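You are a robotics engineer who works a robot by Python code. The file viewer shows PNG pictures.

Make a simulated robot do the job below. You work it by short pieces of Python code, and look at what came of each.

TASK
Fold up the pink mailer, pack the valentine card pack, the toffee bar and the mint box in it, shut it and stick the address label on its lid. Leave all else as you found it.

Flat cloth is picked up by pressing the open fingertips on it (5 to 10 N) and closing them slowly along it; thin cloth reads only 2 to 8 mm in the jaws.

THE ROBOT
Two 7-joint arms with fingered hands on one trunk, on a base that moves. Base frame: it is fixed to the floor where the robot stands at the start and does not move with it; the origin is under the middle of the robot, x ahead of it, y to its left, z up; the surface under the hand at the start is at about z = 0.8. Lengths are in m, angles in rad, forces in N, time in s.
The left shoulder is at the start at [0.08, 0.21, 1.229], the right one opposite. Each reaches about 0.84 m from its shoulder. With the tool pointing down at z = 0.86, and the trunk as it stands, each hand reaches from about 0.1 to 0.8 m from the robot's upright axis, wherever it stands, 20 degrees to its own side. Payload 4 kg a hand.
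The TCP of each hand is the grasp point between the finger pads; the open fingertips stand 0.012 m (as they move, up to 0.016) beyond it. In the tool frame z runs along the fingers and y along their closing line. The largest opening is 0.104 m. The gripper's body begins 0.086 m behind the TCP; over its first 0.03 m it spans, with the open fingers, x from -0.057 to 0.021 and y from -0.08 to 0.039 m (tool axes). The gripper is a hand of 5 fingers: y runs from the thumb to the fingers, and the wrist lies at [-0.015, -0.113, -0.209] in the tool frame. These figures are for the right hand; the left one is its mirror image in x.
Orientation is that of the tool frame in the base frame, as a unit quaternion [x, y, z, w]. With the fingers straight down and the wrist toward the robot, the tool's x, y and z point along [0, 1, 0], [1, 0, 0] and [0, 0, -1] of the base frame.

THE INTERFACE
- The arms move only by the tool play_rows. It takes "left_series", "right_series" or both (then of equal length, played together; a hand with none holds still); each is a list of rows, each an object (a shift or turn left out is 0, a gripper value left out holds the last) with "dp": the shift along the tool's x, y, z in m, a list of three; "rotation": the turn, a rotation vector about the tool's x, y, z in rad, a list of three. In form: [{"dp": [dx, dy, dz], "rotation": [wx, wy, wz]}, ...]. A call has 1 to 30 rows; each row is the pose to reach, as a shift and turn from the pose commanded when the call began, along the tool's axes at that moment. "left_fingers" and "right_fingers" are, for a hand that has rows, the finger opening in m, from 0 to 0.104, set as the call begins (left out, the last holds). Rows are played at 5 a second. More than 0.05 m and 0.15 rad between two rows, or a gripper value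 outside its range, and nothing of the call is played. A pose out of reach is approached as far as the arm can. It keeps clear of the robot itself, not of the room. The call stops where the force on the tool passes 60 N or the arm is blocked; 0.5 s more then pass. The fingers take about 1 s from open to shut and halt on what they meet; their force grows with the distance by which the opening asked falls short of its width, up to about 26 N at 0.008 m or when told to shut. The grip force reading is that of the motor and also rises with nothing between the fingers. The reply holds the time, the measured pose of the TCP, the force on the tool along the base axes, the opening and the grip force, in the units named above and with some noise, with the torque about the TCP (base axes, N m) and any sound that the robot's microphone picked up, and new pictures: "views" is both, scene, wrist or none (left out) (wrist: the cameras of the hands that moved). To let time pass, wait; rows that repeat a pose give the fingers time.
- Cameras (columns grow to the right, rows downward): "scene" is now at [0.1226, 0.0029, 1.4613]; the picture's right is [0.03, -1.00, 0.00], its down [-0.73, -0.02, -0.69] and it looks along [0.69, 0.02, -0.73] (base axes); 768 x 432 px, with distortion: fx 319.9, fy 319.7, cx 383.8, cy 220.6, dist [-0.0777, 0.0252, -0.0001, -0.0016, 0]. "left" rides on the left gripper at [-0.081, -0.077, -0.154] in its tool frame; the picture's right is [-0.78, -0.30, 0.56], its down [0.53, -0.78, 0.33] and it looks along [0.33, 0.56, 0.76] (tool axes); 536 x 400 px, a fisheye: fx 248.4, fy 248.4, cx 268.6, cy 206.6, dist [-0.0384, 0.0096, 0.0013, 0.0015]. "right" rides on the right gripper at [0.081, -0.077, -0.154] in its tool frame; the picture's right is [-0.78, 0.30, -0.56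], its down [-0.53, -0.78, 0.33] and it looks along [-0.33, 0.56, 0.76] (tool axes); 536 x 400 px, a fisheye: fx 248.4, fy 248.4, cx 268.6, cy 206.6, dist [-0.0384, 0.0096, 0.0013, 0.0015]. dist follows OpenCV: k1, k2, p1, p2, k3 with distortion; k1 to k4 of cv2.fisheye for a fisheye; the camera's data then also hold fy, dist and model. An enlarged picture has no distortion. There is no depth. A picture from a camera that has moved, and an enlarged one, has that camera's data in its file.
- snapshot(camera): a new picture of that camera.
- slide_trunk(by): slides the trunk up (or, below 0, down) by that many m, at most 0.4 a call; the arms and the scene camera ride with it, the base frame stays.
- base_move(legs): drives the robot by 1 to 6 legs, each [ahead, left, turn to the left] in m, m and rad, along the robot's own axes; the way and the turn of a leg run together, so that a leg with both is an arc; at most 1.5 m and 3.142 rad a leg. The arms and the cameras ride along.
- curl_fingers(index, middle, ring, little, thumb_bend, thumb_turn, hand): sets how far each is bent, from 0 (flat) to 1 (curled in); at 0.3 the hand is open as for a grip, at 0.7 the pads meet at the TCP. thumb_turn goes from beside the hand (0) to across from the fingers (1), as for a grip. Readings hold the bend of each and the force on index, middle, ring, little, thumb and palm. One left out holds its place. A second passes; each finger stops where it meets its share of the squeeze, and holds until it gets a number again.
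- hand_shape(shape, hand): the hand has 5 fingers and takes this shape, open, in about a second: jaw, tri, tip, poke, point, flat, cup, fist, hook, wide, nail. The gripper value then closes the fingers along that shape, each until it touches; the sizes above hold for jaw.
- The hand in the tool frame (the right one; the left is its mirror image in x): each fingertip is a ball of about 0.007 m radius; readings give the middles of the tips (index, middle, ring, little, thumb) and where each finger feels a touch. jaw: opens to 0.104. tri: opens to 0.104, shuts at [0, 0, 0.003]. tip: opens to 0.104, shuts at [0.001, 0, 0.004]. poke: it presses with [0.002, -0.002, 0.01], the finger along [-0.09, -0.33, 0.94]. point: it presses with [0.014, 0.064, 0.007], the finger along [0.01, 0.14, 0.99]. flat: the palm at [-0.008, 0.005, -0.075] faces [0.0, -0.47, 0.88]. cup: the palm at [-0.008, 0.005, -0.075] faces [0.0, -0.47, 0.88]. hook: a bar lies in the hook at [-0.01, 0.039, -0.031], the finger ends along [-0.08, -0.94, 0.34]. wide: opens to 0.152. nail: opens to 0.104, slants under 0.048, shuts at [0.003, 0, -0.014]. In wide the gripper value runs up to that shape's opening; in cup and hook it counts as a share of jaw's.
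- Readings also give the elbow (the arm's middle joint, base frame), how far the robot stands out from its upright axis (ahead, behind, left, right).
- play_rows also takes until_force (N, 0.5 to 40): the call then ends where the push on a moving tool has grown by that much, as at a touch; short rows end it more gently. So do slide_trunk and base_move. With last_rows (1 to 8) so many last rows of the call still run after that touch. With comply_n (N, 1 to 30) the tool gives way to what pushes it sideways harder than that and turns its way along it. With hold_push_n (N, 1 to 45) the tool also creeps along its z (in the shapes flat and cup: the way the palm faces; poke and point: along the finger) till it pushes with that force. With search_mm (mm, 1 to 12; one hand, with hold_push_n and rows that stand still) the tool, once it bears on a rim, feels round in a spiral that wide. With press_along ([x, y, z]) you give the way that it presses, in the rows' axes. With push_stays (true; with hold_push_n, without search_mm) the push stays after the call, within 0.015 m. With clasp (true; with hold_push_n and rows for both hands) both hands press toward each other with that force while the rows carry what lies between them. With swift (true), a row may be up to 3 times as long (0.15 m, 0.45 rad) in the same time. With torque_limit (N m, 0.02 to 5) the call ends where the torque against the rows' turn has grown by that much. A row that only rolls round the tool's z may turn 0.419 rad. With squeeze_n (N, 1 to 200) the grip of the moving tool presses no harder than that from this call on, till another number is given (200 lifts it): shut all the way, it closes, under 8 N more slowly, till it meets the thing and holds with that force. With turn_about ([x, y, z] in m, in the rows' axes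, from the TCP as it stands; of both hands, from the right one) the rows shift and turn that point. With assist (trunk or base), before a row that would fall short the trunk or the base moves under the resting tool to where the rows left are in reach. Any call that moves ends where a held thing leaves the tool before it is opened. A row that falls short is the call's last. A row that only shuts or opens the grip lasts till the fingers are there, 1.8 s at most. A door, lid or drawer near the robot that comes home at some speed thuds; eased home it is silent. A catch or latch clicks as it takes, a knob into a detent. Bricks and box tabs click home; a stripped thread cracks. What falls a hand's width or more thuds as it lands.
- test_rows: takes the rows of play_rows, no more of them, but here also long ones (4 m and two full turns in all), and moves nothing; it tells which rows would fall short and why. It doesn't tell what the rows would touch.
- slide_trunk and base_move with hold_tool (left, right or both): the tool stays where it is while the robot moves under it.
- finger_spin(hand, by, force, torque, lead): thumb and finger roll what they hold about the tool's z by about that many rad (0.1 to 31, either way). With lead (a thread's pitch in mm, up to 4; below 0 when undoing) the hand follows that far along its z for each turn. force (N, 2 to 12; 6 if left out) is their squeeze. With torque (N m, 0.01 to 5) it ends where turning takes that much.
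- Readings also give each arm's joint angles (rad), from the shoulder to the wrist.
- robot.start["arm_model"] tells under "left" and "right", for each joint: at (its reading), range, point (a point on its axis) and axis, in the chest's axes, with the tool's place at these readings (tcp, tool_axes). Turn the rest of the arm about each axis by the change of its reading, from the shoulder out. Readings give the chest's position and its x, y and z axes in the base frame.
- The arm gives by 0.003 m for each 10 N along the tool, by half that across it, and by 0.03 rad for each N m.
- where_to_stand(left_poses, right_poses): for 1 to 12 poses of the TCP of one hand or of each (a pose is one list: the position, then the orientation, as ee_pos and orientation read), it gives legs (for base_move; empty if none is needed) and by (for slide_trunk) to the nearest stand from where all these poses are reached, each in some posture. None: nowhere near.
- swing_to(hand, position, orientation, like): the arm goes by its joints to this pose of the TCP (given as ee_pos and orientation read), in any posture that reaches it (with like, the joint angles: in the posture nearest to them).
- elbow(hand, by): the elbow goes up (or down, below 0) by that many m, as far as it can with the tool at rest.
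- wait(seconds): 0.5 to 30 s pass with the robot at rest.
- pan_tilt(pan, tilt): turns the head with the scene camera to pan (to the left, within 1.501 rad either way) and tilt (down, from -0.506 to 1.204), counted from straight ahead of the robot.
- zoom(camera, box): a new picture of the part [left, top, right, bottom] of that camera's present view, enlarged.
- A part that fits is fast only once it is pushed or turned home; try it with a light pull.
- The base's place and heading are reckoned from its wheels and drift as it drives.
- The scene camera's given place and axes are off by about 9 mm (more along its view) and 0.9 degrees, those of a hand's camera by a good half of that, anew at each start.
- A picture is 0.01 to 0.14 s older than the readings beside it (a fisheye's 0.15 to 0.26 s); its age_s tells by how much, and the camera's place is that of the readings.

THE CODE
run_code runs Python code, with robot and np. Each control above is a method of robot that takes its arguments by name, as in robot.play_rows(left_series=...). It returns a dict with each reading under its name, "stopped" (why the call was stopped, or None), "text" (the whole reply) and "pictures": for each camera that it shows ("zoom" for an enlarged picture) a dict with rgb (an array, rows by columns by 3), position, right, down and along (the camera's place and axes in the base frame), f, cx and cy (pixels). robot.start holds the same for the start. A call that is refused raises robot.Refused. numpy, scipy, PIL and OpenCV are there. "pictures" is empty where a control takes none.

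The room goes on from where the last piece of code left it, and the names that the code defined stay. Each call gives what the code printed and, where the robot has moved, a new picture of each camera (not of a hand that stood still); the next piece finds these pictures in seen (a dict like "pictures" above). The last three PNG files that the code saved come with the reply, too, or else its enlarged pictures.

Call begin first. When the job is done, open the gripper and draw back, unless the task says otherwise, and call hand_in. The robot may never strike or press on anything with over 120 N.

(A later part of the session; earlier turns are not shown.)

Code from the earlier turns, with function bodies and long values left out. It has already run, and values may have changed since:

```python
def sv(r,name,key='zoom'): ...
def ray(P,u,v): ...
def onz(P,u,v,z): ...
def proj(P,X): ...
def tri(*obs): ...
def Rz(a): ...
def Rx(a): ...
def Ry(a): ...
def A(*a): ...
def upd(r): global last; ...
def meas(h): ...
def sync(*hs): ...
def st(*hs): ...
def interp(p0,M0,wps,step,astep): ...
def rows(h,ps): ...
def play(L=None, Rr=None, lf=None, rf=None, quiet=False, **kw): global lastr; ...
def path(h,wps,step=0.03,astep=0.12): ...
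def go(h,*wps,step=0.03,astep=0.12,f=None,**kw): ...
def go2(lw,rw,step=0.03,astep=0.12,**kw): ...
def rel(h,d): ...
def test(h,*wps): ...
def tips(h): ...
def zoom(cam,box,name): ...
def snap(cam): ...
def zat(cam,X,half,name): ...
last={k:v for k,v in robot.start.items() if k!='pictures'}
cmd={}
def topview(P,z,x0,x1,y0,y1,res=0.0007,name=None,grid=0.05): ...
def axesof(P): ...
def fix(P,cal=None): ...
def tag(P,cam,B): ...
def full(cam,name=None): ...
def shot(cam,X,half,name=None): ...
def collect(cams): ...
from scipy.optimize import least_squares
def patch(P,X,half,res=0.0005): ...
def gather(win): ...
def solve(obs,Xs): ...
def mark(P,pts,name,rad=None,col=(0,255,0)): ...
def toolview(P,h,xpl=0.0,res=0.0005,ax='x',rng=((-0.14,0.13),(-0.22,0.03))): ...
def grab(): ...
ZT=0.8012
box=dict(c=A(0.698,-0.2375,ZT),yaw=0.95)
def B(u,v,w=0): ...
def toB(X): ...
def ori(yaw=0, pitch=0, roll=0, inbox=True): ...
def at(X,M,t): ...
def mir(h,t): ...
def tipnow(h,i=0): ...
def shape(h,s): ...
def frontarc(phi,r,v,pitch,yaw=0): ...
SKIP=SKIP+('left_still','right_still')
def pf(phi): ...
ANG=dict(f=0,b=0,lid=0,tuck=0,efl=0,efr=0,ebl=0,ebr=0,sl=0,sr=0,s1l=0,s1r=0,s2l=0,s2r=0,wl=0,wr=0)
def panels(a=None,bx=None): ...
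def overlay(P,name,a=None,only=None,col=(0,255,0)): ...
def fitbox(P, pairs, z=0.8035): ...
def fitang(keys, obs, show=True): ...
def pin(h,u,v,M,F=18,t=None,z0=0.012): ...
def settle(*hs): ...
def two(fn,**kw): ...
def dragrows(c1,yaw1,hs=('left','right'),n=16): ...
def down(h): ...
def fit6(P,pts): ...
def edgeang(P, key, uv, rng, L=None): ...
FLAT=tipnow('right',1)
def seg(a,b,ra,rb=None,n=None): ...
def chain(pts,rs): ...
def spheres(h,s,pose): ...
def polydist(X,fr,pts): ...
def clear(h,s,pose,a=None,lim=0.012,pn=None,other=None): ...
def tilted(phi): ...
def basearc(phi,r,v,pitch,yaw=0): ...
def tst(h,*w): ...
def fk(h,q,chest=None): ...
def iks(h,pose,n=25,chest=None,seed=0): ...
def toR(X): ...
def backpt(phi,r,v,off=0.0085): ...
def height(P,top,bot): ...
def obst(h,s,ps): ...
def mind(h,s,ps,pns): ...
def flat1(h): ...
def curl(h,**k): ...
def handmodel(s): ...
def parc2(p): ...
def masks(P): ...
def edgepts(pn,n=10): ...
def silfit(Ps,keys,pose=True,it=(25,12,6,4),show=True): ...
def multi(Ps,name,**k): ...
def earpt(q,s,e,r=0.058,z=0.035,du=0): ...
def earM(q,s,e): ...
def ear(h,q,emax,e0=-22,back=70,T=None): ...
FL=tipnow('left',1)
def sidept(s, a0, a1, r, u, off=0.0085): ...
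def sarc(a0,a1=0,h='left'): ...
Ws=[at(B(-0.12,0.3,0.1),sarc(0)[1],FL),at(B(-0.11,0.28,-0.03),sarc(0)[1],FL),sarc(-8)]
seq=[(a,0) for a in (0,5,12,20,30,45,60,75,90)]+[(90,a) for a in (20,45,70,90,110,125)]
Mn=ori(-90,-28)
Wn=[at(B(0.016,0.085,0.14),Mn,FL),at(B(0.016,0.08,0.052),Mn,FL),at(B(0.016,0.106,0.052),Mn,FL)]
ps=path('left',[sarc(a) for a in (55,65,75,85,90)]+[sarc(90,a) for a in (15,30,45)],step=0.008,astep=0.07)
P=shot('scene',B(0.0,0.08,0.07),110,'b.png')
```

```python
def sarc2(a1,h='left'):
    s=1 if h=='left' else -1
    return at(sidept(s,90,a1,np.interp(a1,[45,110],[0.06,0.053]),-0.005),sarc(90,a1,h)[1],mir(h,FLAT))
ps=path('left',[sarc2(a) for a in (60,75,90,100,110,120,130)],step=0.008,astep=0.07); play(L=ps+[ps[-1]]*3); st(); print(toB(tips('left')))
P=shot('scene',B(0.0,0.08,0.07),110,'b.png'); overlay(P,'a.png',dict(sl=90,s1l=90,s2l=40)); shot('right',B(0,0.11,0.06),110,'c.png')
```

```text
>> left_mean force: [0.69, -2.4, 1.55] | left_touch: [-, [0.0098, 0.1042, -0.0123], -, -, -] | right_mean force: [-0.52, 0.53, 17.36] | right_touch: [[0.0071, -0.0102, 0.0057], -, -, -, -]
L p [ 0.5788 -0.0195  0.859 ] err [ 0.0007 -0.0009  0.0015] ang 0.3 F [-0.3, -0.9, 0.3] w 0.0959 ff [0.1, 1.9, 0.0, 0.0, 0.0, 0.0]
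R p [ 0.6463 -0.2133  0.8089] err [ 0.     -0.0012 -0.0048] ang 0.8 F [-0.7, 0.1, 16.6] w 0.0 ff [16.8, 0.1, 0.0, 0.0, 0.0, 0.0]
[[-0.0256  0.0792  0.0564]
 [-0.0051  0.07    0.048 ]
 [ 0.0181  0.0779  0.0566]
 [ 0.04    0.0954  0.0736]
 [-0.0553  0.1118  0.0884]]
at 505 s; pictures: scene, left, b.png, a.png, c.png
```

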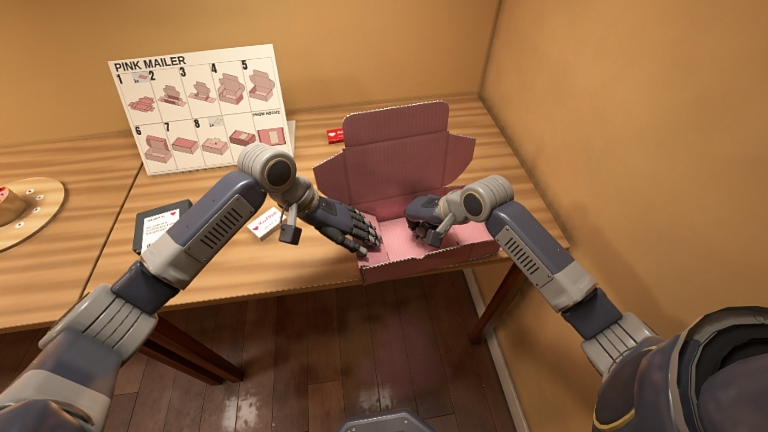

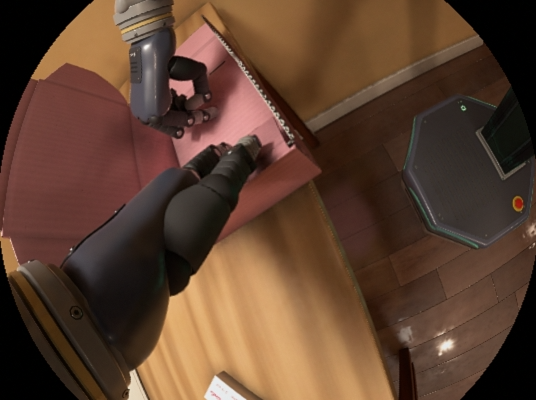

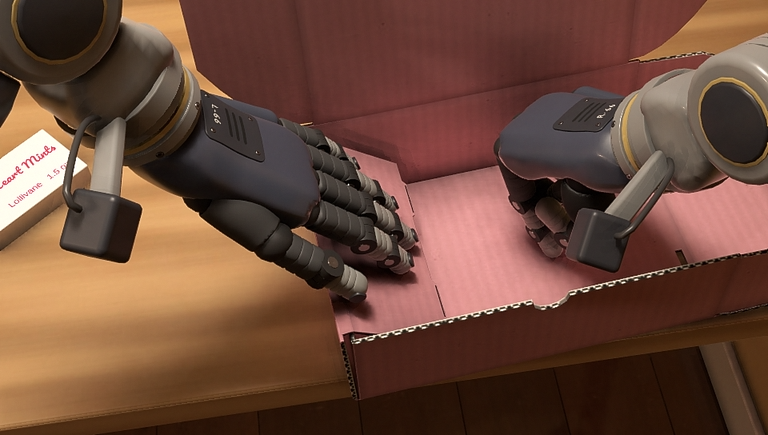

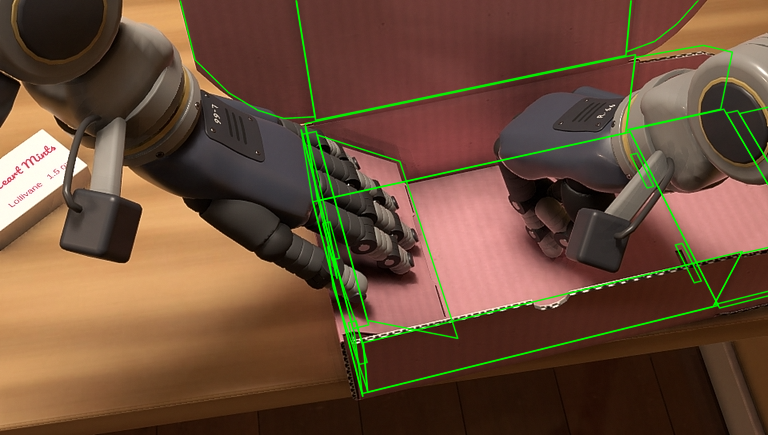

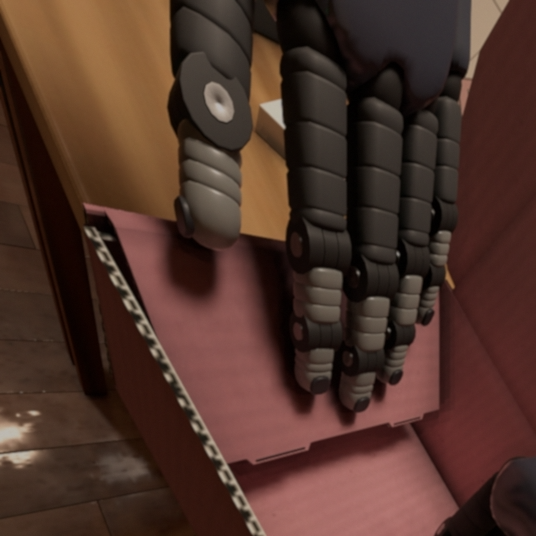

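```python
ps=path('left',[sarc2(a) for a in (115,100,85)]+[at(sidept(1,80,70,0.055,-0.005),sarc(90,70)[1],FL),at(sidept(1,65,60,0.055,-0.005,0.02),sarc(90,60)[1],FL)],step=0.01,astep=0.09); play(L=ps,quiet=True); st('left')
go('left',rel('left',Rz(box['yaw'])@A(0,0.05,0.06)),(B(-0.03,0.30,0.2),ori(-80,15)),quiet=True)
shape('left','jaw'); play(L=[cmd['left']]*4,lf=0.07,quiet=True); settle('left')
P=shot('scene',B(0.0,0.08,0.07),130,'b.png'); Pr=shot('right',B(0,0.11,0.07),140); Pl=shot('left',B(0.0,0.1,0.05),110)
ANG.update(sl=65,s1l=45,s2l=45); multi([P,Pr,Pl],'a.png')
```

```text
L p [0.5619 0.0343 0.8881] err [-0.0003 -0.0003  0.0009] ang 0.4 F [0.3, 0.5, -0.6] w 0.0959 ff [0.1, 0.0, 0.0, 0.0, 0.0, 0.1]
L p [0.5307 0.0943 1.0015] err [-0.0008 -0.0004  0.0003] ang 0.3 F [0.7, -0.3, 0.0] w 0.0959 ff [0.0, 0.0, 0.0, 0.1, 0.0, 0.1]
at 513 s; pictures: scene, left, b.png, a.png
```

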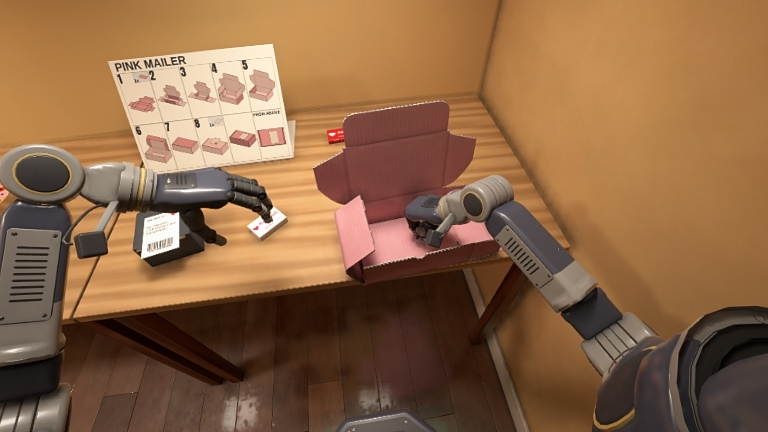

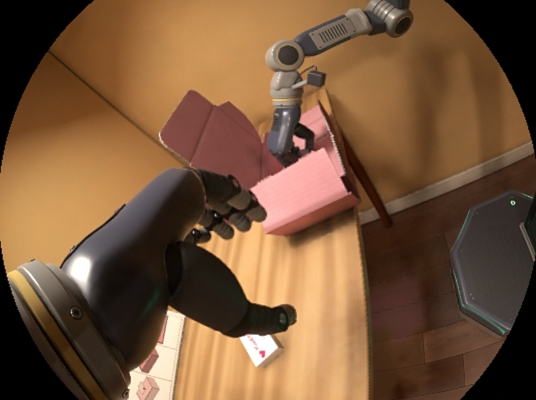

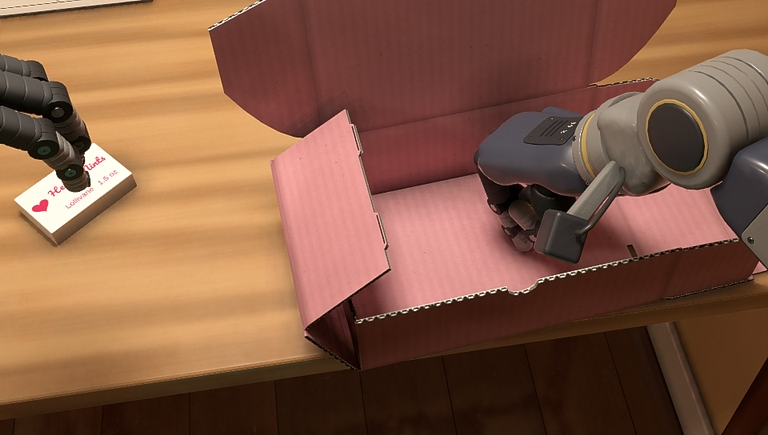

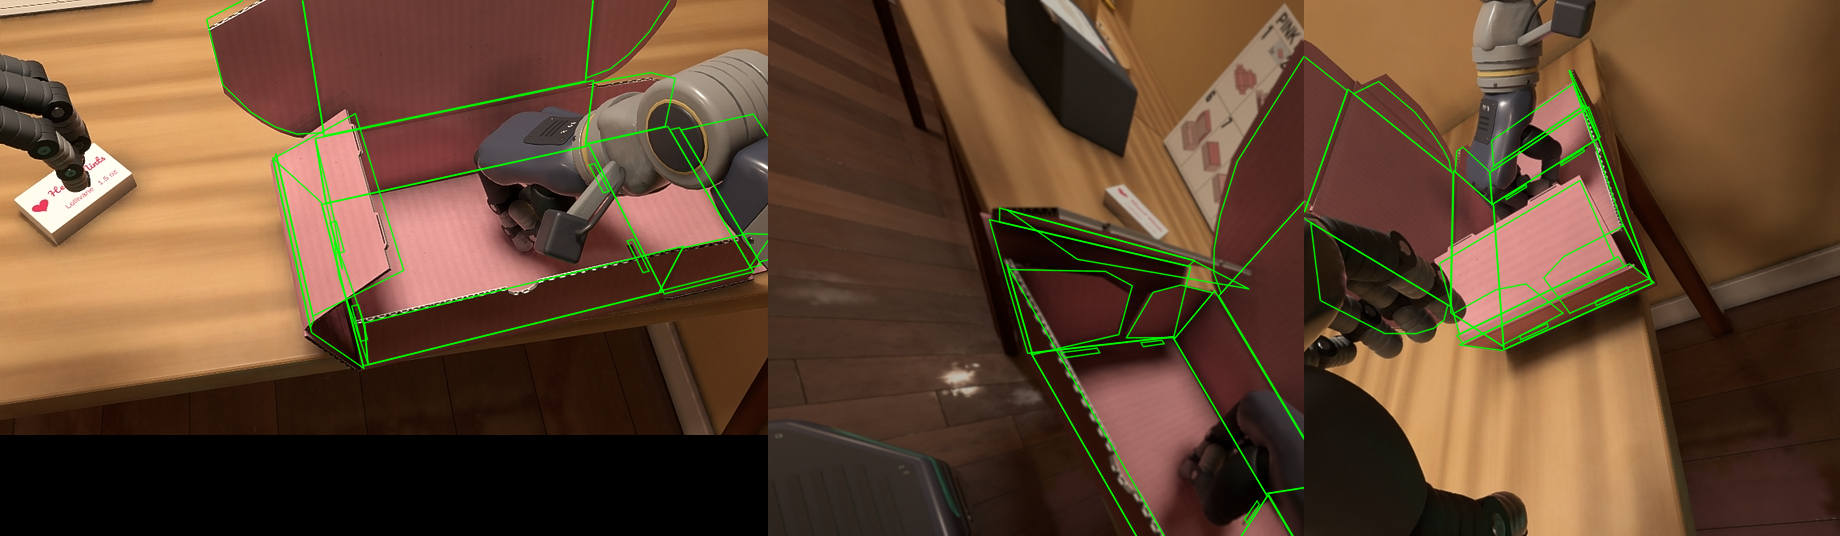

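```python
def fitpose(obs):
    def res(x):
        c=box['c']+A(x[0],x[1],0); M=Rz(box['yaw']+x[2]); return np.concatenate([proj(P,c+M@A(*X))[0]-A(*uv) for P,X,uv in obs])
    s=least_squares(res,np.zeros(3),x_scale=[.001,.001,1]); box.update(c=box['c']+A(s.x[0],s.x[1],0),yaw=box['yaw']+s.x[2]); print(box,'d',s.x,'res',s.fun.round(1))
fitpose([(P,(-0.078,0.118,0.001),(359,369)),(P,(-0.025,-0.1117,0.0026),(630,245)),(P,(-0.077,-0.1135,0.002),(662,298)),(Pr,(-0.025,0.1117,0.0026),(327,350))])
ANG.update(sl=62,s1l=44,s2l=44)
def jawpose(h,T,F,u=-0.01):
    # T thumb tip, F finger tip as (|v|,z); returns pose and opening
    s=1 if h=='left' else -1; T=A(*T);F=A(*F); d=F-T; pt=np.degrees(np.arctan2(d[1],-d[0])); m=(T+F)/2
    return at(B(u,s*m[0],m[1]),ori(-s*90,pt),A(0,0,0.003)),float(np.linalg.norm(d)-0.0145)
def innerF(a,r=0.052):
    t=np.radians(a-90); v0=np.interp(a,[90,180],[0.117,0.1117]); z0=np.interp(a,[90,180],[0.0755,0.075])
    return (v0-r*np.cos(t)-0.0085*np.sin(t),z0-r*np.sin(t)+0.0085*np.cos(t))
ST=[((0.175,0.085),(0.122,0.132),dict()),((0.158,0.058),(0.105,0.106),dict()),((0.140,0.055),(0.082,0.096),dict(sl=78,s1l=45,s2l=45)),
    ((0.1262,0.052),innerF(90),dict(sl=90,s1l=45,s2l=45)),((0.1262,0.046),innerF(112),dict(sl=90,s1l=56,s2l=56)),((0.1262,0.04),innerF(135),dict(sl=90,s1l=67,s2l=67)),
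    ((0.1262,0.032),innerF(150),dict(sl=90,s1l=75,s2l=75)),((0.1262,0.028),innerF(165),dict(sl=90,s1l=82,s2l=82)),((0.1262,0.026),innerF(180),dict(sl=90,s1l=90,s2l=90))]
for T,F,a in ST:
    ps,w=jawpose('left',T,F); print(round(w,3),clear('left',w,ps,a,lim=0.006,other=('poke',meas('right'))),obst('left',w,ps))
tst('left',*[jawpose('left',T,F)[0] for T,F,a in ST])
```

```text
{'c': array([ 0.6361, -0.1874,  0.8012]), 'yaw': np.float64(14.25949889985228)} d [-0.0032 -0.0005 -0.9735] res [ 1.3  1.4  1.5 -1.  -2.   1.   1.5 -1.4]
0.056  {'disp': 0.125, 'mint': 0.146}
0.057 others/s2l:-5 index/s2l:-4 thumb/sl:1 thumb/s1l:2 {'disp': 0.116, 'mint': 0.12}
0.057 index/s2l:-4 others/s2l:-4 thumb/sl:3 {'disp': 0.149, 'mint': 0.137}
0.055 index/s2l:-7 others/s2l:-7 thumb/efl:-1 thumb/sl:1 {'disp': 0.183, 'mint': 0.159}
0.05 others/s2l:-8 index/s2l:-7 thumb/efl:-1 thumb/sl:1 {'disp': 0.22, 'mint': 0.183}
0.04 index/s2l:-8 others/s2l:-8 thumb/efl:-1 thumb/sl:1 thumb/s1l:4 {'disp': 0.255, 'mint': 0.192}
0.032 index/s2l:-6 others/s2l:-6 thumb/efl:-1 thumb/sl:1 thumb/s1l:5 {'disp': 0.253, 'mint': 0.19}
0.021 index/s2l:-6 others/s2l:-6 thumb/efl:-1 thumb/sl:1 thumb/s1l:5 {'disp': 0.264, 'mint': 0.19}
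0.009 index/s2l:-4 others/s2l:-4 thumb/efl:-1 thumb/sl:1 others/ebl:3 thumb/s1l:3 index/sl:5 others/sl:5 index/efl:6 {'disp': 0.281, 'mint': 0.189}
every row is in reach
at 513 s; pictures: scene
```

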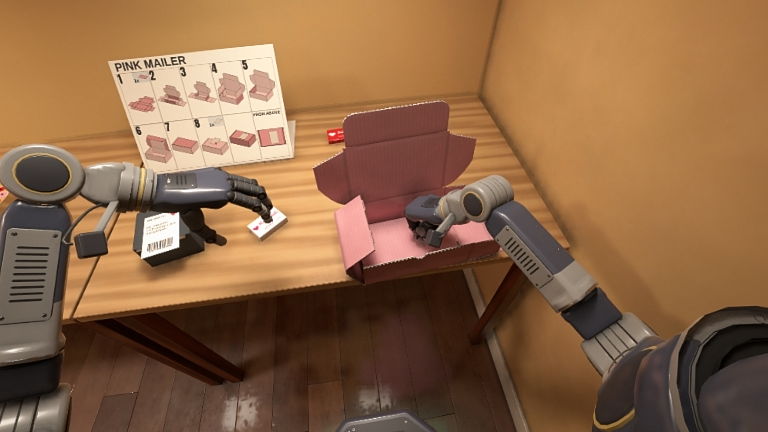

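```python
J=[jawpose('left',T,F) for T,F,a in ST]
go('left',(J[0][0][0]+Rz(box['yaw'])@A(0,0.02,0.03),J[0][0][1]),f=0.056,quiet=True); settle('left')
go('left',J[0][0],J[1][0],J[2][0],J[3][0],step=0.008,astep=0.06)
for k in (4,5): go('left',J[k][0],J[k][0],step=0.005,astep=0.05,f=J[k][1])
print(toB(tips('left')))
P=shot('scene',B(0.0,0.08,0.07),110,'b.png'); shot('right',B(0,0.11,0.04),110,'c.png')
```

```text
L p [ 0.5848 -0.0255  0.942 ] err [ 0.0004 -0.0009  0.0001] ang 0.3 F [0.6, -0.4, 0.1] w 0.0556 ff [0.1, 0.1, 0.0, 0.1, 0.0, 0.1]
>> left_touch: [-, [0.0124, 0.034, 0.0122], -, -, [-0.0002, -0.0315, 0.0056]] | right_touch: [[0.0065, -0.0102, 0.0059], -, -, -, -]
L p [ 0.6022 -0.0951  0.8706] err [-0.0003  0.0007 -0.0013] ang 0.3 F [-0.2, 1.3, 0.8] w 0.0562 ff [0.0, 0.4, 0.0, 0.0, 1.1, 0.0]
>> left_touch: [-, [0.0103, 0.0313, 0.0123], -, -, [0.0004, -0.0281, 0.0046]] | right_touch: [[0.0068, -0.0094, 0.0058], -, -, -, -]
L p [ 0.6026 -0.0967  0.8601] err [-0.0001  0.      0.0011] ang 0.2 F [-0.6, 2.4, 2.5] w 0.05 ff [0.2, 0.7, 0.1, 0.0, 2.0, 0.1]
>> left_touch: [[-0.0065, 0.0197, 0.0069], [0.0105, 0.02, 0.0079], -, -, [-0.0001, -0.021, 0.0028]] | right_touch: [[0.0071, -0.0088, 0.0055], -, -, -, -]
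L p [ 0.6014 -0.091   0.8483] err [-0.0006  0.0027  0.0019] ang 0.1 F [-1.7, 5.4, 4.7] w 0.0372 ff [1.8, 0.3, 0.0, 0.1, 8.0, 0.0]
[[-0.0157  0.0795  0.0459]
 [ 0.0008  0.0775  0.0463]
 [ 0.0184  0.0794  0.0484]
 [ 0.0331  0.0793  0.0609]
 [-0.01    0.1278  0.0417]]
at 522 s; pictures: scene, left, b.png, c.png
```

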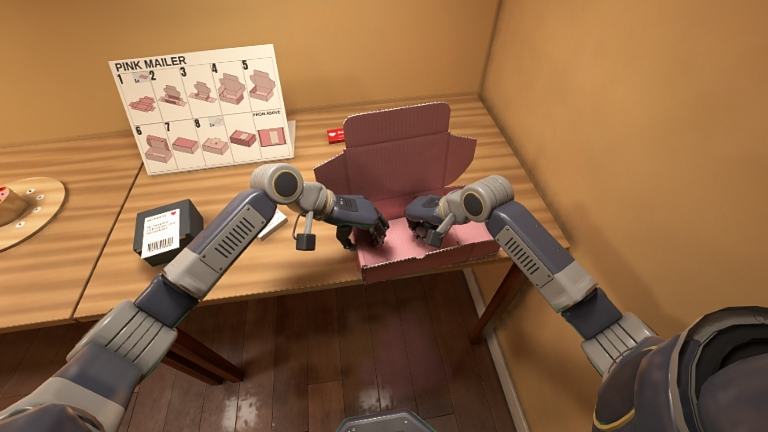

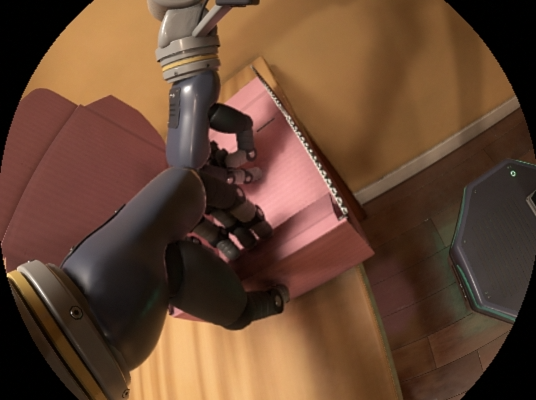

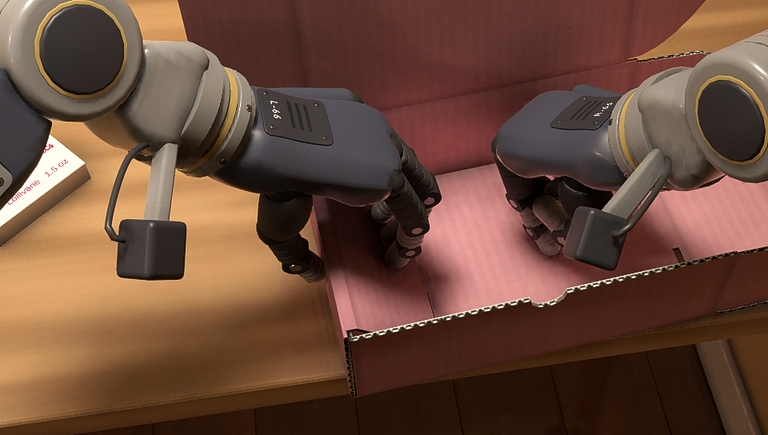

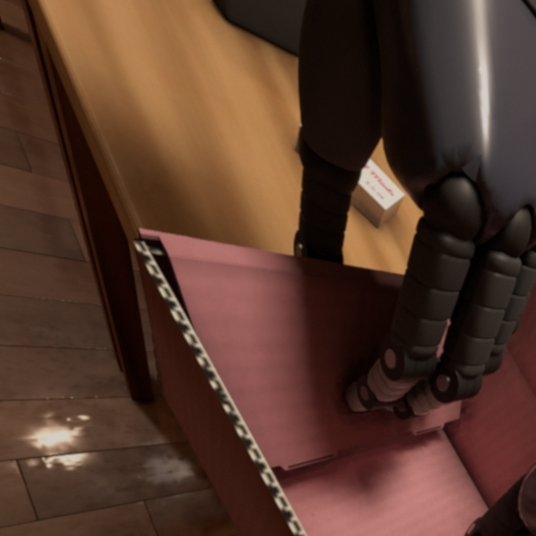

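```python
for T,F in (((0.129,0.034),(0.086,0.036)),((0.1288,0.029),(0.095,0.030)),((0.1285,0.027),(0.102,0.027))):
    ps,w=jawpose('left',T,F); go('left',ps,ps,step=0.004,astep=0.05,f=w); print(w,toB(tips('left'))[[0,1,4]].ravel())
shot('right',B(0,0.11,0.03),110,'c.png'); P=shot('scene',B(0.0,0.08,0.05),110,'b.png')
```

```text
>> left_touch: [[-0.0063, 0.0102, 0.0046], -, -, -, [0.0007, -0.0124, 0.0017]] | right_touch: [[0.0064, -0.0089, 0.0051], -, -, -, -]
L p [ 0.5987 -0.0827  0.8412] err [-0.0012  0.0028  0.002 ] ang 0.2 F [-1.4, 5.1, 6.2] w 0.0253 ff [2.0, 0.2, 0.1, 0.0, 6.2, 0.0]
0.02854648650006178 [-0.0166  0.0952  0.0371  0.0009  0.0921  0.0384 -0.0104  0.1287  0.0369]
>> left_touch: [[-0.0055, 0.0121, 0.0048], [0.0113, 0.0117, 0.0036], [0.0266, 0.0109, 0.0008], -, [0.0007, -0.0113, 0.002]] | right_touch: [[0.0064, -0.0092, 0.0059], -, -, -, -]
L p [ 0.5977 -0.0815  0.8366] err [-0.0011 -0.0002  0.0029] ang 0.5 F [0.9, 1.0, 8.4] w 0.0217 ff [6.8, 3.7, 2.4, 0.1, 12.2, 0.1]
0.019314789663695972 [-0.0173  0.0967  0.0324  0.0002  0.0948  0.0326 -0.0108  0.1286  0.0331]
>> left_touch: [[-0.0059, 0.0118, 0.0041], [0.0112, 0.0129, 0.0046], [0.0286, 0.0112, 0.0016], -, [0.0003, -0.0104, 0.0023]] | right_touch: [[0.0061, -0.0084, 0.006], -, -, -, -]
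L p [ 0.5974 -0.081   0.8365] err [-0.0006 -0.0029  0.0053] ang 0.9 F [-0.3, -2.8, 9.4] w 0.0207 ff [14.2, 7.2, 3.3, 0.1, 20.6, 0.0]
0.012000000000000009 [-0.0175  0.0973  0.0319 -0.      0.0954  0.0321 -0.0113  0.1277  0.0329]
at 525 s; pictures: scene, left, c.png, b.png
```

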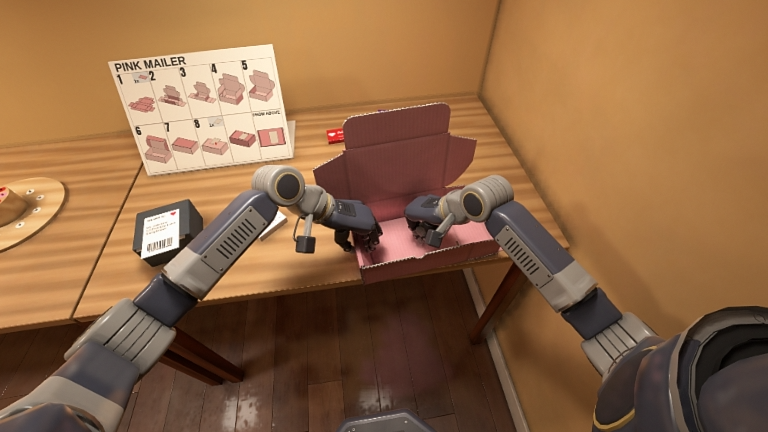

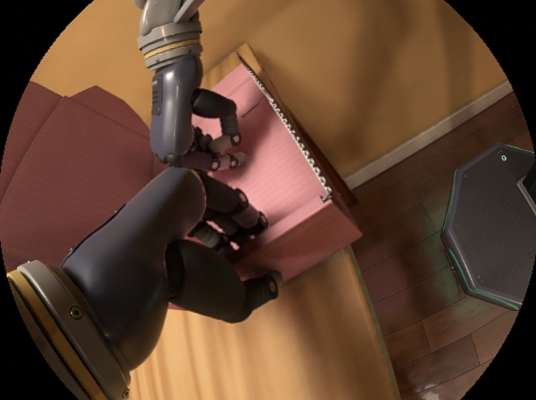

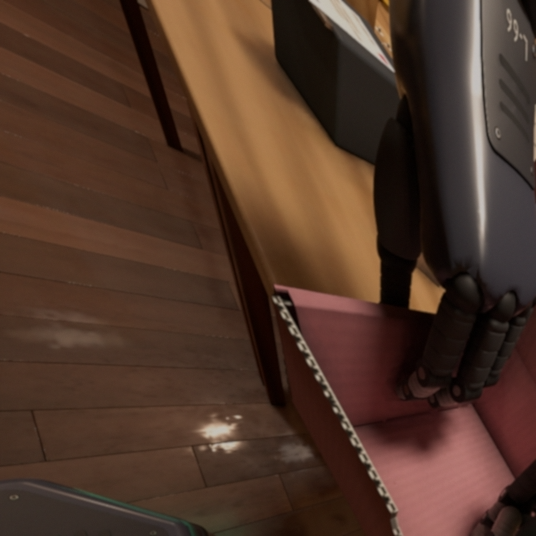

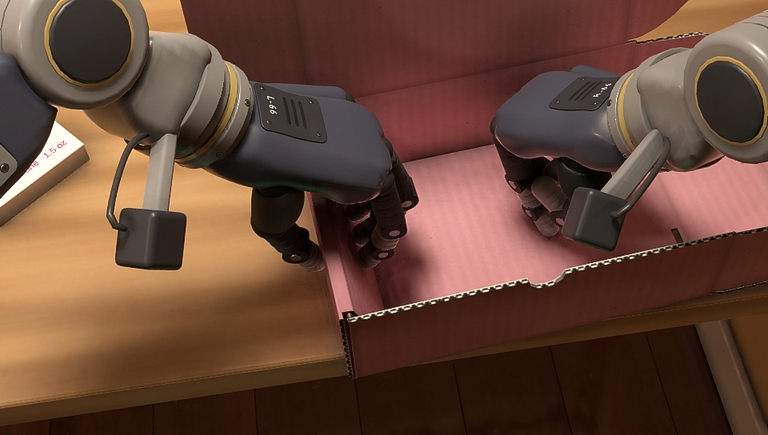

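```python
print(lastr['text'])
Pr=shot('right',B(-0.02,0.10,0.02),55,'c.png'); Pl=shot('left',B(-0.06,0.11,0.05),60,'a.png'); P=shot('scene',B(-0.04,0.10,0.04),45,'b.png')
```

```text
t: 525.2
left_ee_pos: [0.5974, -0.081, 0.8365]
left_orientation: [0.993, 0.12, 0.002, 0.006]
left_wrist_force: [-0.3, -2.8, 9.4]
left_moment: [-0.16, -0.04, -0.1]
left_width: 0.0207
left_grasp_force: 25.7
left_shape: jaw
left_bend: [0.64, 0.63, 0.64, 0.66, 0.62, 1.0]
left_finger forces: [14.2, 7.2, 3.3, 0.1, 20.6, 0.0]
left_fingertips: [[-0.0061, 0.0153, 0.0036], [0.0114, 0.0171, 0.0034], [0.0289, 0.0164, -0.0006], [0.0431, 0.0154, -0.0118], [-0.0001, -0.0151, 0.0022]]
left_touch: [[-0.0059, 0.0118, 0.0041], [0.0112, 0.0129, 0.0046], [0.0286, 0.0112, 0.0016], -, [0.0003, -0.0104, 0.0023]]
left_joint angles: [0.356, 0.878, -1.157, 1.288, 1.251, -1.213, -0.812]
left_elbow: [0.3435, 0.2055, 0.9955]
right_ee_pos: [0.6446, -0.2122, 0.8102]
right_orientation: [0.364, 0.932, 0.004, 0.002]
right_wrist_force: [1.3, 1.2, 17.9]
right_still pressing with: 18
right_moment: [-0.02, 0.2, -0.02]
right_width: 0.0
right_grasp_force: 0.0
right_shape: poke
right_bend: [0.75, 0.93, 0.95, 0.96, 1.0, 1.0]
right_finger forces: [17.9, 0.1, 0.0, 0.0, 0.1, 0.1]
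right_fingertips: [[0.0038, -0.0102, -0.0014], [-0.0088, -0.0036, -0.0475], [-0.0244, -0.0065, -0.0542], [-0.0366, -0.0099, -0.0618], [0.0059, -0.0038, -0.0411]]
right_touch: [[0.0061, -0.0084, 0.006], -, -, -, -]
right_joint angles: [0.946, 0.681, -1.319, 1.562, 0.833, -1.087, -0.276]
right_elbow: [0.3398, -0.4799, 0.9566]
left joints allow a turn about the tool's z of: [1.745, -2.618]
trunk travel left (down, up): [-0.568, 0.272]
robot x, y, heading: [0.1079, -0.1366, 0.158]
stands out: [0.573, 0.27, 0.382, 0.446]
chest position: [0.1115, -0.1396, 1.1937]
chest axes: [[0.9875, 0.1574, 0.0], [-0.1574, 0.9875, 0.0002], [0.0, -0.0002, 1.0]]
head pan, tilt: [-0.148, 0.902]
at 525 s; pictures: c.png, a.png, b.png
```

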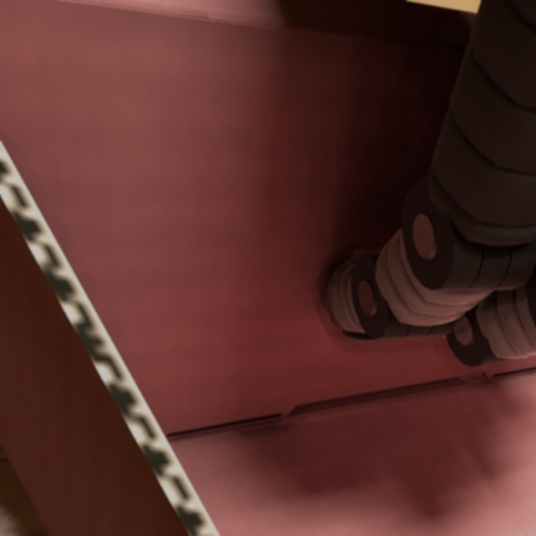

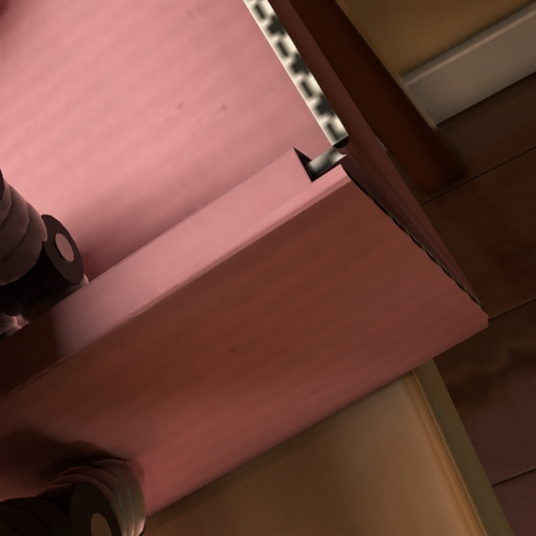

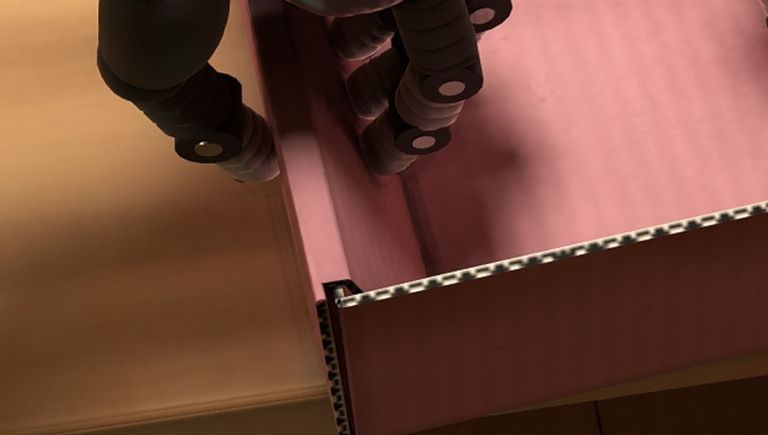

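```python
p=rel('left',Rz(box['yaw'])@A(0,-0.002,0.006))
go('left',p,p,p,p,step=0.002,f=0.0); print(toB(tips('left'))[[0,1,4]].ravel(),last['left_grasp_force'])
p=rel('left',A(0,0,0.004))
go('left',p,p,p,p,step=0.002); print(toB(tips('left'))[[0,1,4]].ravel(),last['left_grasp_force'])
Pr=shot('right',B(-0.02,0.10,0.02),55,'c.png'); P=shot('scene',B(-0.04,0.10,0.04),45,'b.png')
```

```text
>> left_mean force: [-0.33, -1.76, 2.73] | left_touch: [[-0.0045, 0.0124, 0.0039], [0.0109, 0.0123, 0.0048], [0.0282, 0.0096, 0.0005], -, [0.0003, -0.0106, 0.0022]] | right_mean force: [1.27, 1.13, 18.39] | right_touch: [[0.0066, -0.0103, 0.007], -, -, -, -]
L p [ 0.5981 -0.0821  0.8377] err [-0.0004 -0.002   0.0005] ang 0.7 F [0.5, -1.6, 3.4] w 0.0199 ff [12.5, 6.8, 2.6, 0.0, 20.0, 0.1]
[-0.0162  0.095   0.0341 -0.0002  0.0949  0.0336 -0.0109  0.1265  0.0342] 26.1
>> left_mean force: [-0.97, 0.85, -0.43] | left_touch: [[-0.0065, 0.0088, 0.0034], [0.0108, 0.0085, 0.0025], [0.0271, 0.0069, 0.0001], -, [-0.0004, -0.0075, 0.0021]] | right_mean force: [0.59, 0.17, 18.07] | right_touch: [[0.0069, -0.0101, 0.0058], -, -, -, -]
L p [ 0.5979 -0.0789  0.8387] err [-0.0006  0.0012 -0.0025] ang 0.3 F [-0.7, 1.9, 0.1] w 0.0161 ff [9.8, 4.7, 0.8, 0.0, 18.4, 0.1]
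[-0.0174  0.1027  0.034   0.0006  0.1015  0.0358 -0.0103  0.127   0.0357] 25.8
at 529 s; pictures: scene, left, c.png, b.png
```

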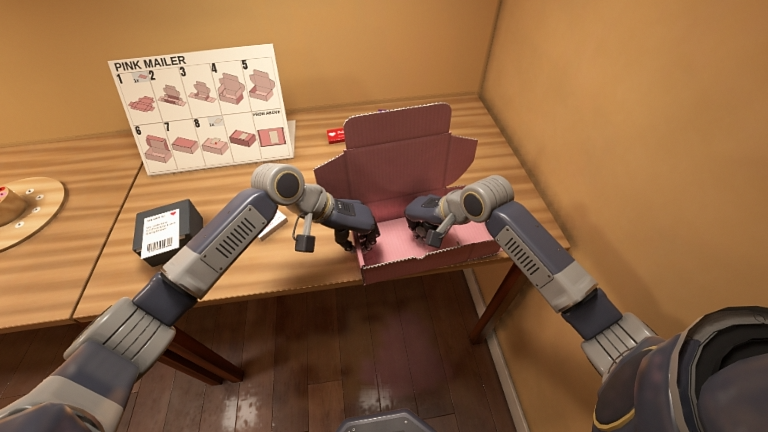

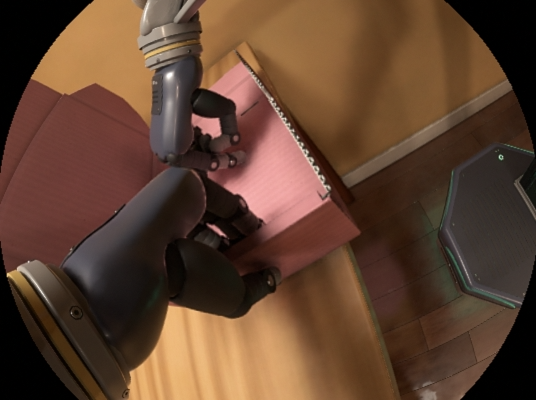

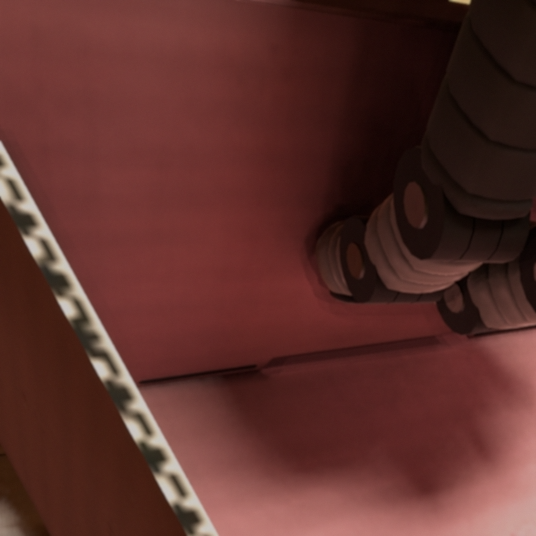

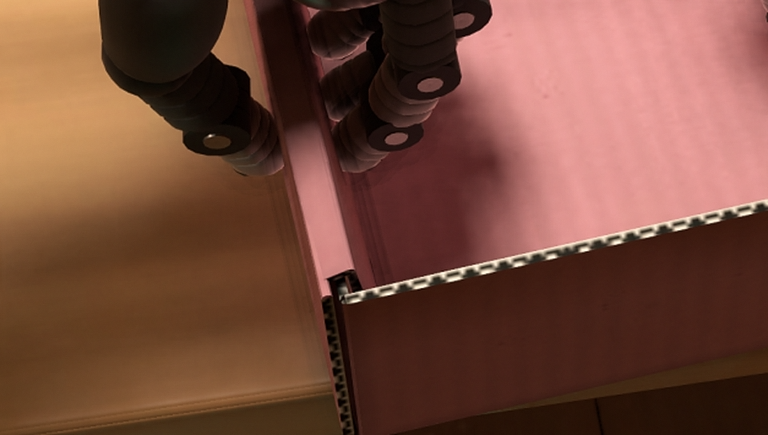

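```python
r=upd(robot.wait(seconds=1.0)); st('left'); print([l for l in r['text'].split('\n') if not any(l.startswith(s) for s in SKIP)])
p=rel('left',A(0,0,0.003))
go('left',p,p,p,p,p,step=0.002); print(toB(tips('left'))[[0,1,4]].ravel(),last['left_grasp_force'])
Pr=shot('right',B(-0.02,0.10,0.02),55,'c.png'); P=shot('scene',B(-0.04,0.10,0.04),45,'b.png')
```

```text
L p [ 0.5979 -0.0773  0.8389] err [-0.0006  0.0028 -0.0023] ang 0.3 F [-3.1, 3.4, 0.0] w 0.0071 ff [9.8, 5.0, 0.4, 0.4, 20.0, 0.1]
['left_mean force: [-2.08, 4.12, -0.16]', 'left_touch: [[-0.0047, 0.0042, 0.0024], [0.0109, 0.0041, 0.0021], [0.0277, 0.0039, -0.0009], [0.0435, 0.0041, -0.0122], [-0.0002, -0.006, 0.0022]]', 'right_mean force: [1.78, -0.56, 16.92]', 'right_touch: [[0.0084, -0.0104, 0.0054], -, -, -, -]']
>> left_mean force: [-1.94, 3.34, -1.11] | left_touch: [[-0.005, 0.0036, 0.0033], [0.0106, 0.0039, 0.0028], [0.0278, 0.0041, -0.0004], [0.0443, 0.0039, -0.0124], [0.0, -0.0058, 0.0021]] | right_mean force: [2.63, -0.3, 18.0] | right_touch: [[0.008, -0.0114, 0.0051], -, -, -, -]
L p [ 0.5967 -0.0793  0.8402] err [-0.0018  0.0008 -0.004 ] ang 0.4 F [-2.0, 3.5, -0.8] w 0.0068 ff [9.8, 5.2, 0.4, 1.3, 20.1, 0.0]
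[-0.0165  0.1062  0.0354 -0.0008  0.1055  0.0366 -0.0118  0.124   0.0369] 26.2
at 532 s; pictures: scene, left, c.png, b.png
```

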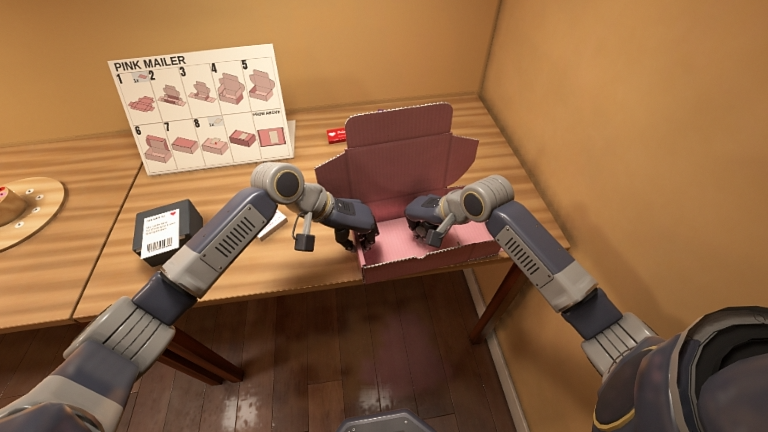

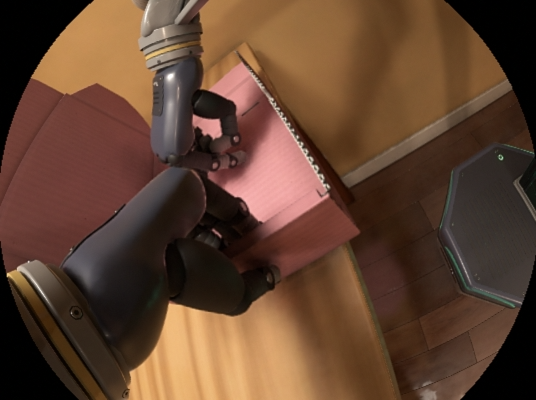

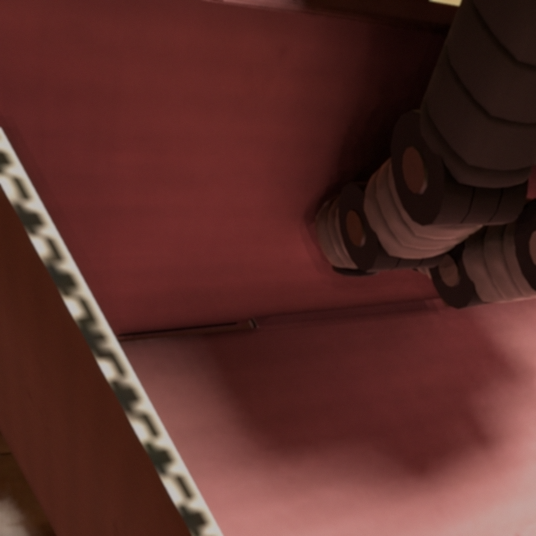

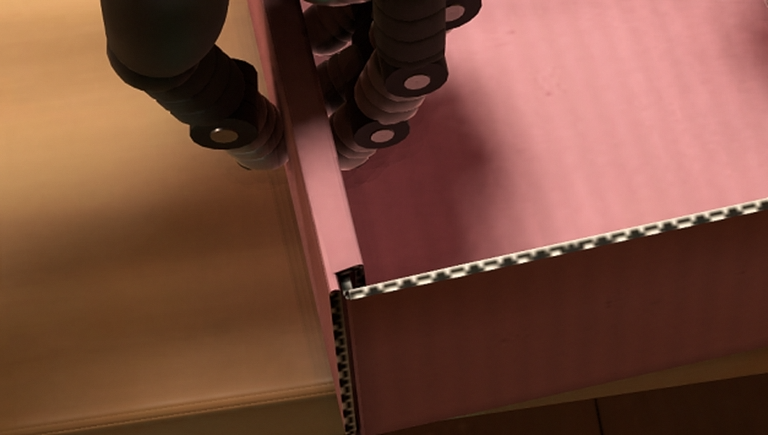

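```python
p=rel('left',A(0,0,-0.005)); go('left',p,p,step=0.002)
play(L=[cmd['left']]*6,lf=0.035); st('left')
go('left',rel('left',[0,0,0.08]),step=0.012); settle('left')
Pr=shot('right',B(-0.0,0.10,0.02),75,'c.png'); P=shot('scene',B(-0.0,0.10,0.04),70,'b.png')
```

```text
>> left_touch: [[-0.0054, 0.0037, 0.0025], [0.011, 0.0039, 0.0019], [0.028, 0.0043, -0.0014], [0.0435, 0.0046, -0.0116], [0.0004, -0.0066, 0.0022]] | right_touch: [[0.0062, -0.0102, 0.0049], -, -, -, -]
L p [ 0.5975 -0.0793  0.8389] err [-0.001   0.0008 -0.0003] ang 0.4 F [-3.3, 4.5, -1.0] w 0.0063 ff [8.9, 6.2, 0.2, 1.2, 21.5, 0.1]
>> left_mean force: [-0.34, 0.64, -0.07] | right_mean force: [1.62, 0.07, 17.47] | right_touch: [[0.0067, -0.0102, 0.0048], -, -, -, -] | heard: click, click
L p [ 0.5974 -0.0789  0.8383] err [-0.0011  0.0012 -0.0009] ang 0.4 F [-0.2, 0.0, 0.3] w 0.0338 ff [0.0, 0.0, 0.0, 0.1, 0.0, 0.0]
>> right_touch: [[0.0064, -0.0113, 0.0058], -, -, -, -]
L p [ 0.5986 -0.0803  0.9206] err [ 0.0001 -0.0002  0.0014] ang 0.3 F [-0.4, -0.4, -0.1] w 0.0338 ff [0.1, 0.0, 0.0, 0.0, 0.0, 0.0]
at 538 s; pictures: scene, left, c.png, b.png
```

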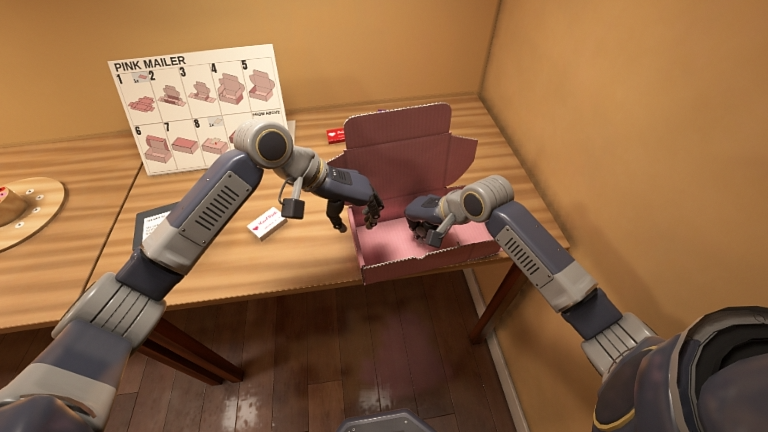

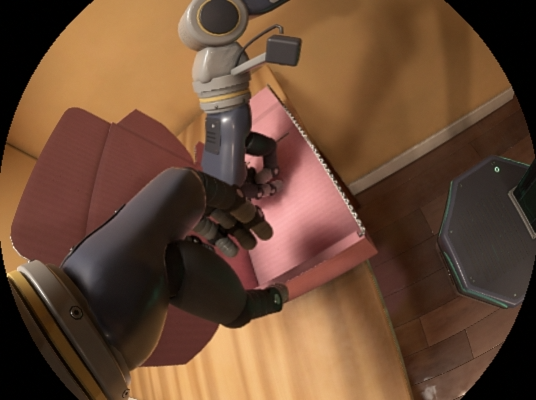

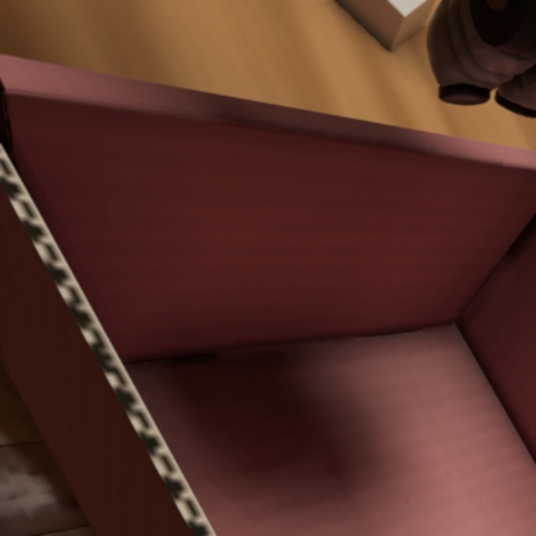

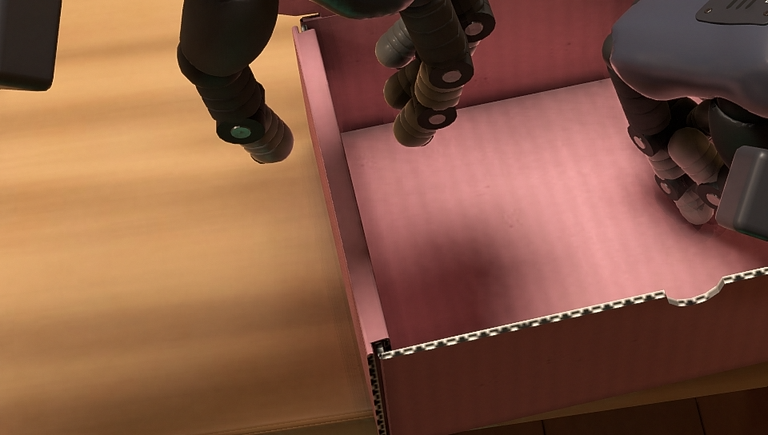

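```python
ANG.update(sl=90,s1l=90,s2l=90,ebl=90,efl=90,f=88,b=88,lid=-1)
go('right',rel('right',[0,0,0.035]),step=0.01,quiet=True); settle('right')
go('right',rel('right',[0,0,0.10]),(A(0.56,-0.40,1.0),ori(10,5)),quiet=True)
Mg=ori(-90,0)
go('left',at(B(-0.01,0.114,0.045),Mg,A(0,0,0.003)),step=0.012); play(L=[cmd['left']]*6,lf=0.0,squeeze_n=12,quiet=True); st('left')
c4=A(0.603,-0.05,ZT); d=dragrows(c4,4.0,hs=('left',),n=20)
tst('left',d['left'][-1])
play(L=d['left'],quiet=True); st('left'); box.update(c=c4,yaw=4.0)
play(L=[cmd['left']]*5,lf=0.035,quiet=True)
go('left',rel('left',[0,0,0.09]),step=0.015,quiet=True); go('left',(B(-0.03,0.2,0.22),ori(-50,10)),quiet=True); settle()
robot.pan_tilt(pan=-0.08,tilt=0.92)
P=shot('scene',B(0.0,-0.04,0.06),170,'b.png'); overlay(P,'a.png')
```

```text
!! off right [-0.0011 -0.0003 -0.0139]
R p [ 0.6452 -0.2124  0.8348] err [0. 0. 0.] ang 0.0 F [0.2, -0.1, 0.0] w 0.0 ff [0.1, 0.1, 0.0, 0.0, 0.0, 0.1]
R p [ 0.5603 -0.4008  0.999 ] err [ 0.0003 -0.0008 -0.001 ] ang 0.3 F [0.3, 0.5, 0.0] w 0.0 ff [0.1, 0.0, 0.0, 0.0, 0.0, 0.0]
L p [ 0.5994 -0.0788  0.8488] err [ 0.0011  0.0005 -0.0004] ang 0.5 F [0.5, 1.4, 0.0] w 0.0338 ff [0.1, 0.0, 0.0, 0.0, 0.1, 0.0]
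L p [ 0.5994 -0.0789  0.8485] err [ 0.0011  0.0004 -0.0007] ang 0.6 F [-0.6, 0.1, -0.4] w 0.0033 ff [7.1, 2.8, 0.9, 0.8, 11.4, 0.0]
every row is in reach
L p [0.5854 0.0648 0.8483] err [ 0.0003  0.0018 -0.0009] ang 0.4 F [-0.6, -0.3, 1.6] w 0.0007 ff [8.1, 2.1, 0.6, 1.0, 11.9, 0.1]
L p [0.5848 0.0632 0.9381] err [-0.0003  0.0002 -0.0011] ang 0.5 F [0.3, 0.1, -0.3] w 0.0358 ff [0.0, 0.0, 0.0, 0.0, 0.0, 0.0]
L p [0.5577 0.1492 1.0207] err [-0.0014  0.0018 -0.0005] ang 0.4 F [-0.6, -0.7, 0.4] w 0.0358 ff [0.1, 0.0, 0.1, 0.0, 0.0, 0.0]
at 561 s; pictures: scene, right, left, b.png, a.png
```

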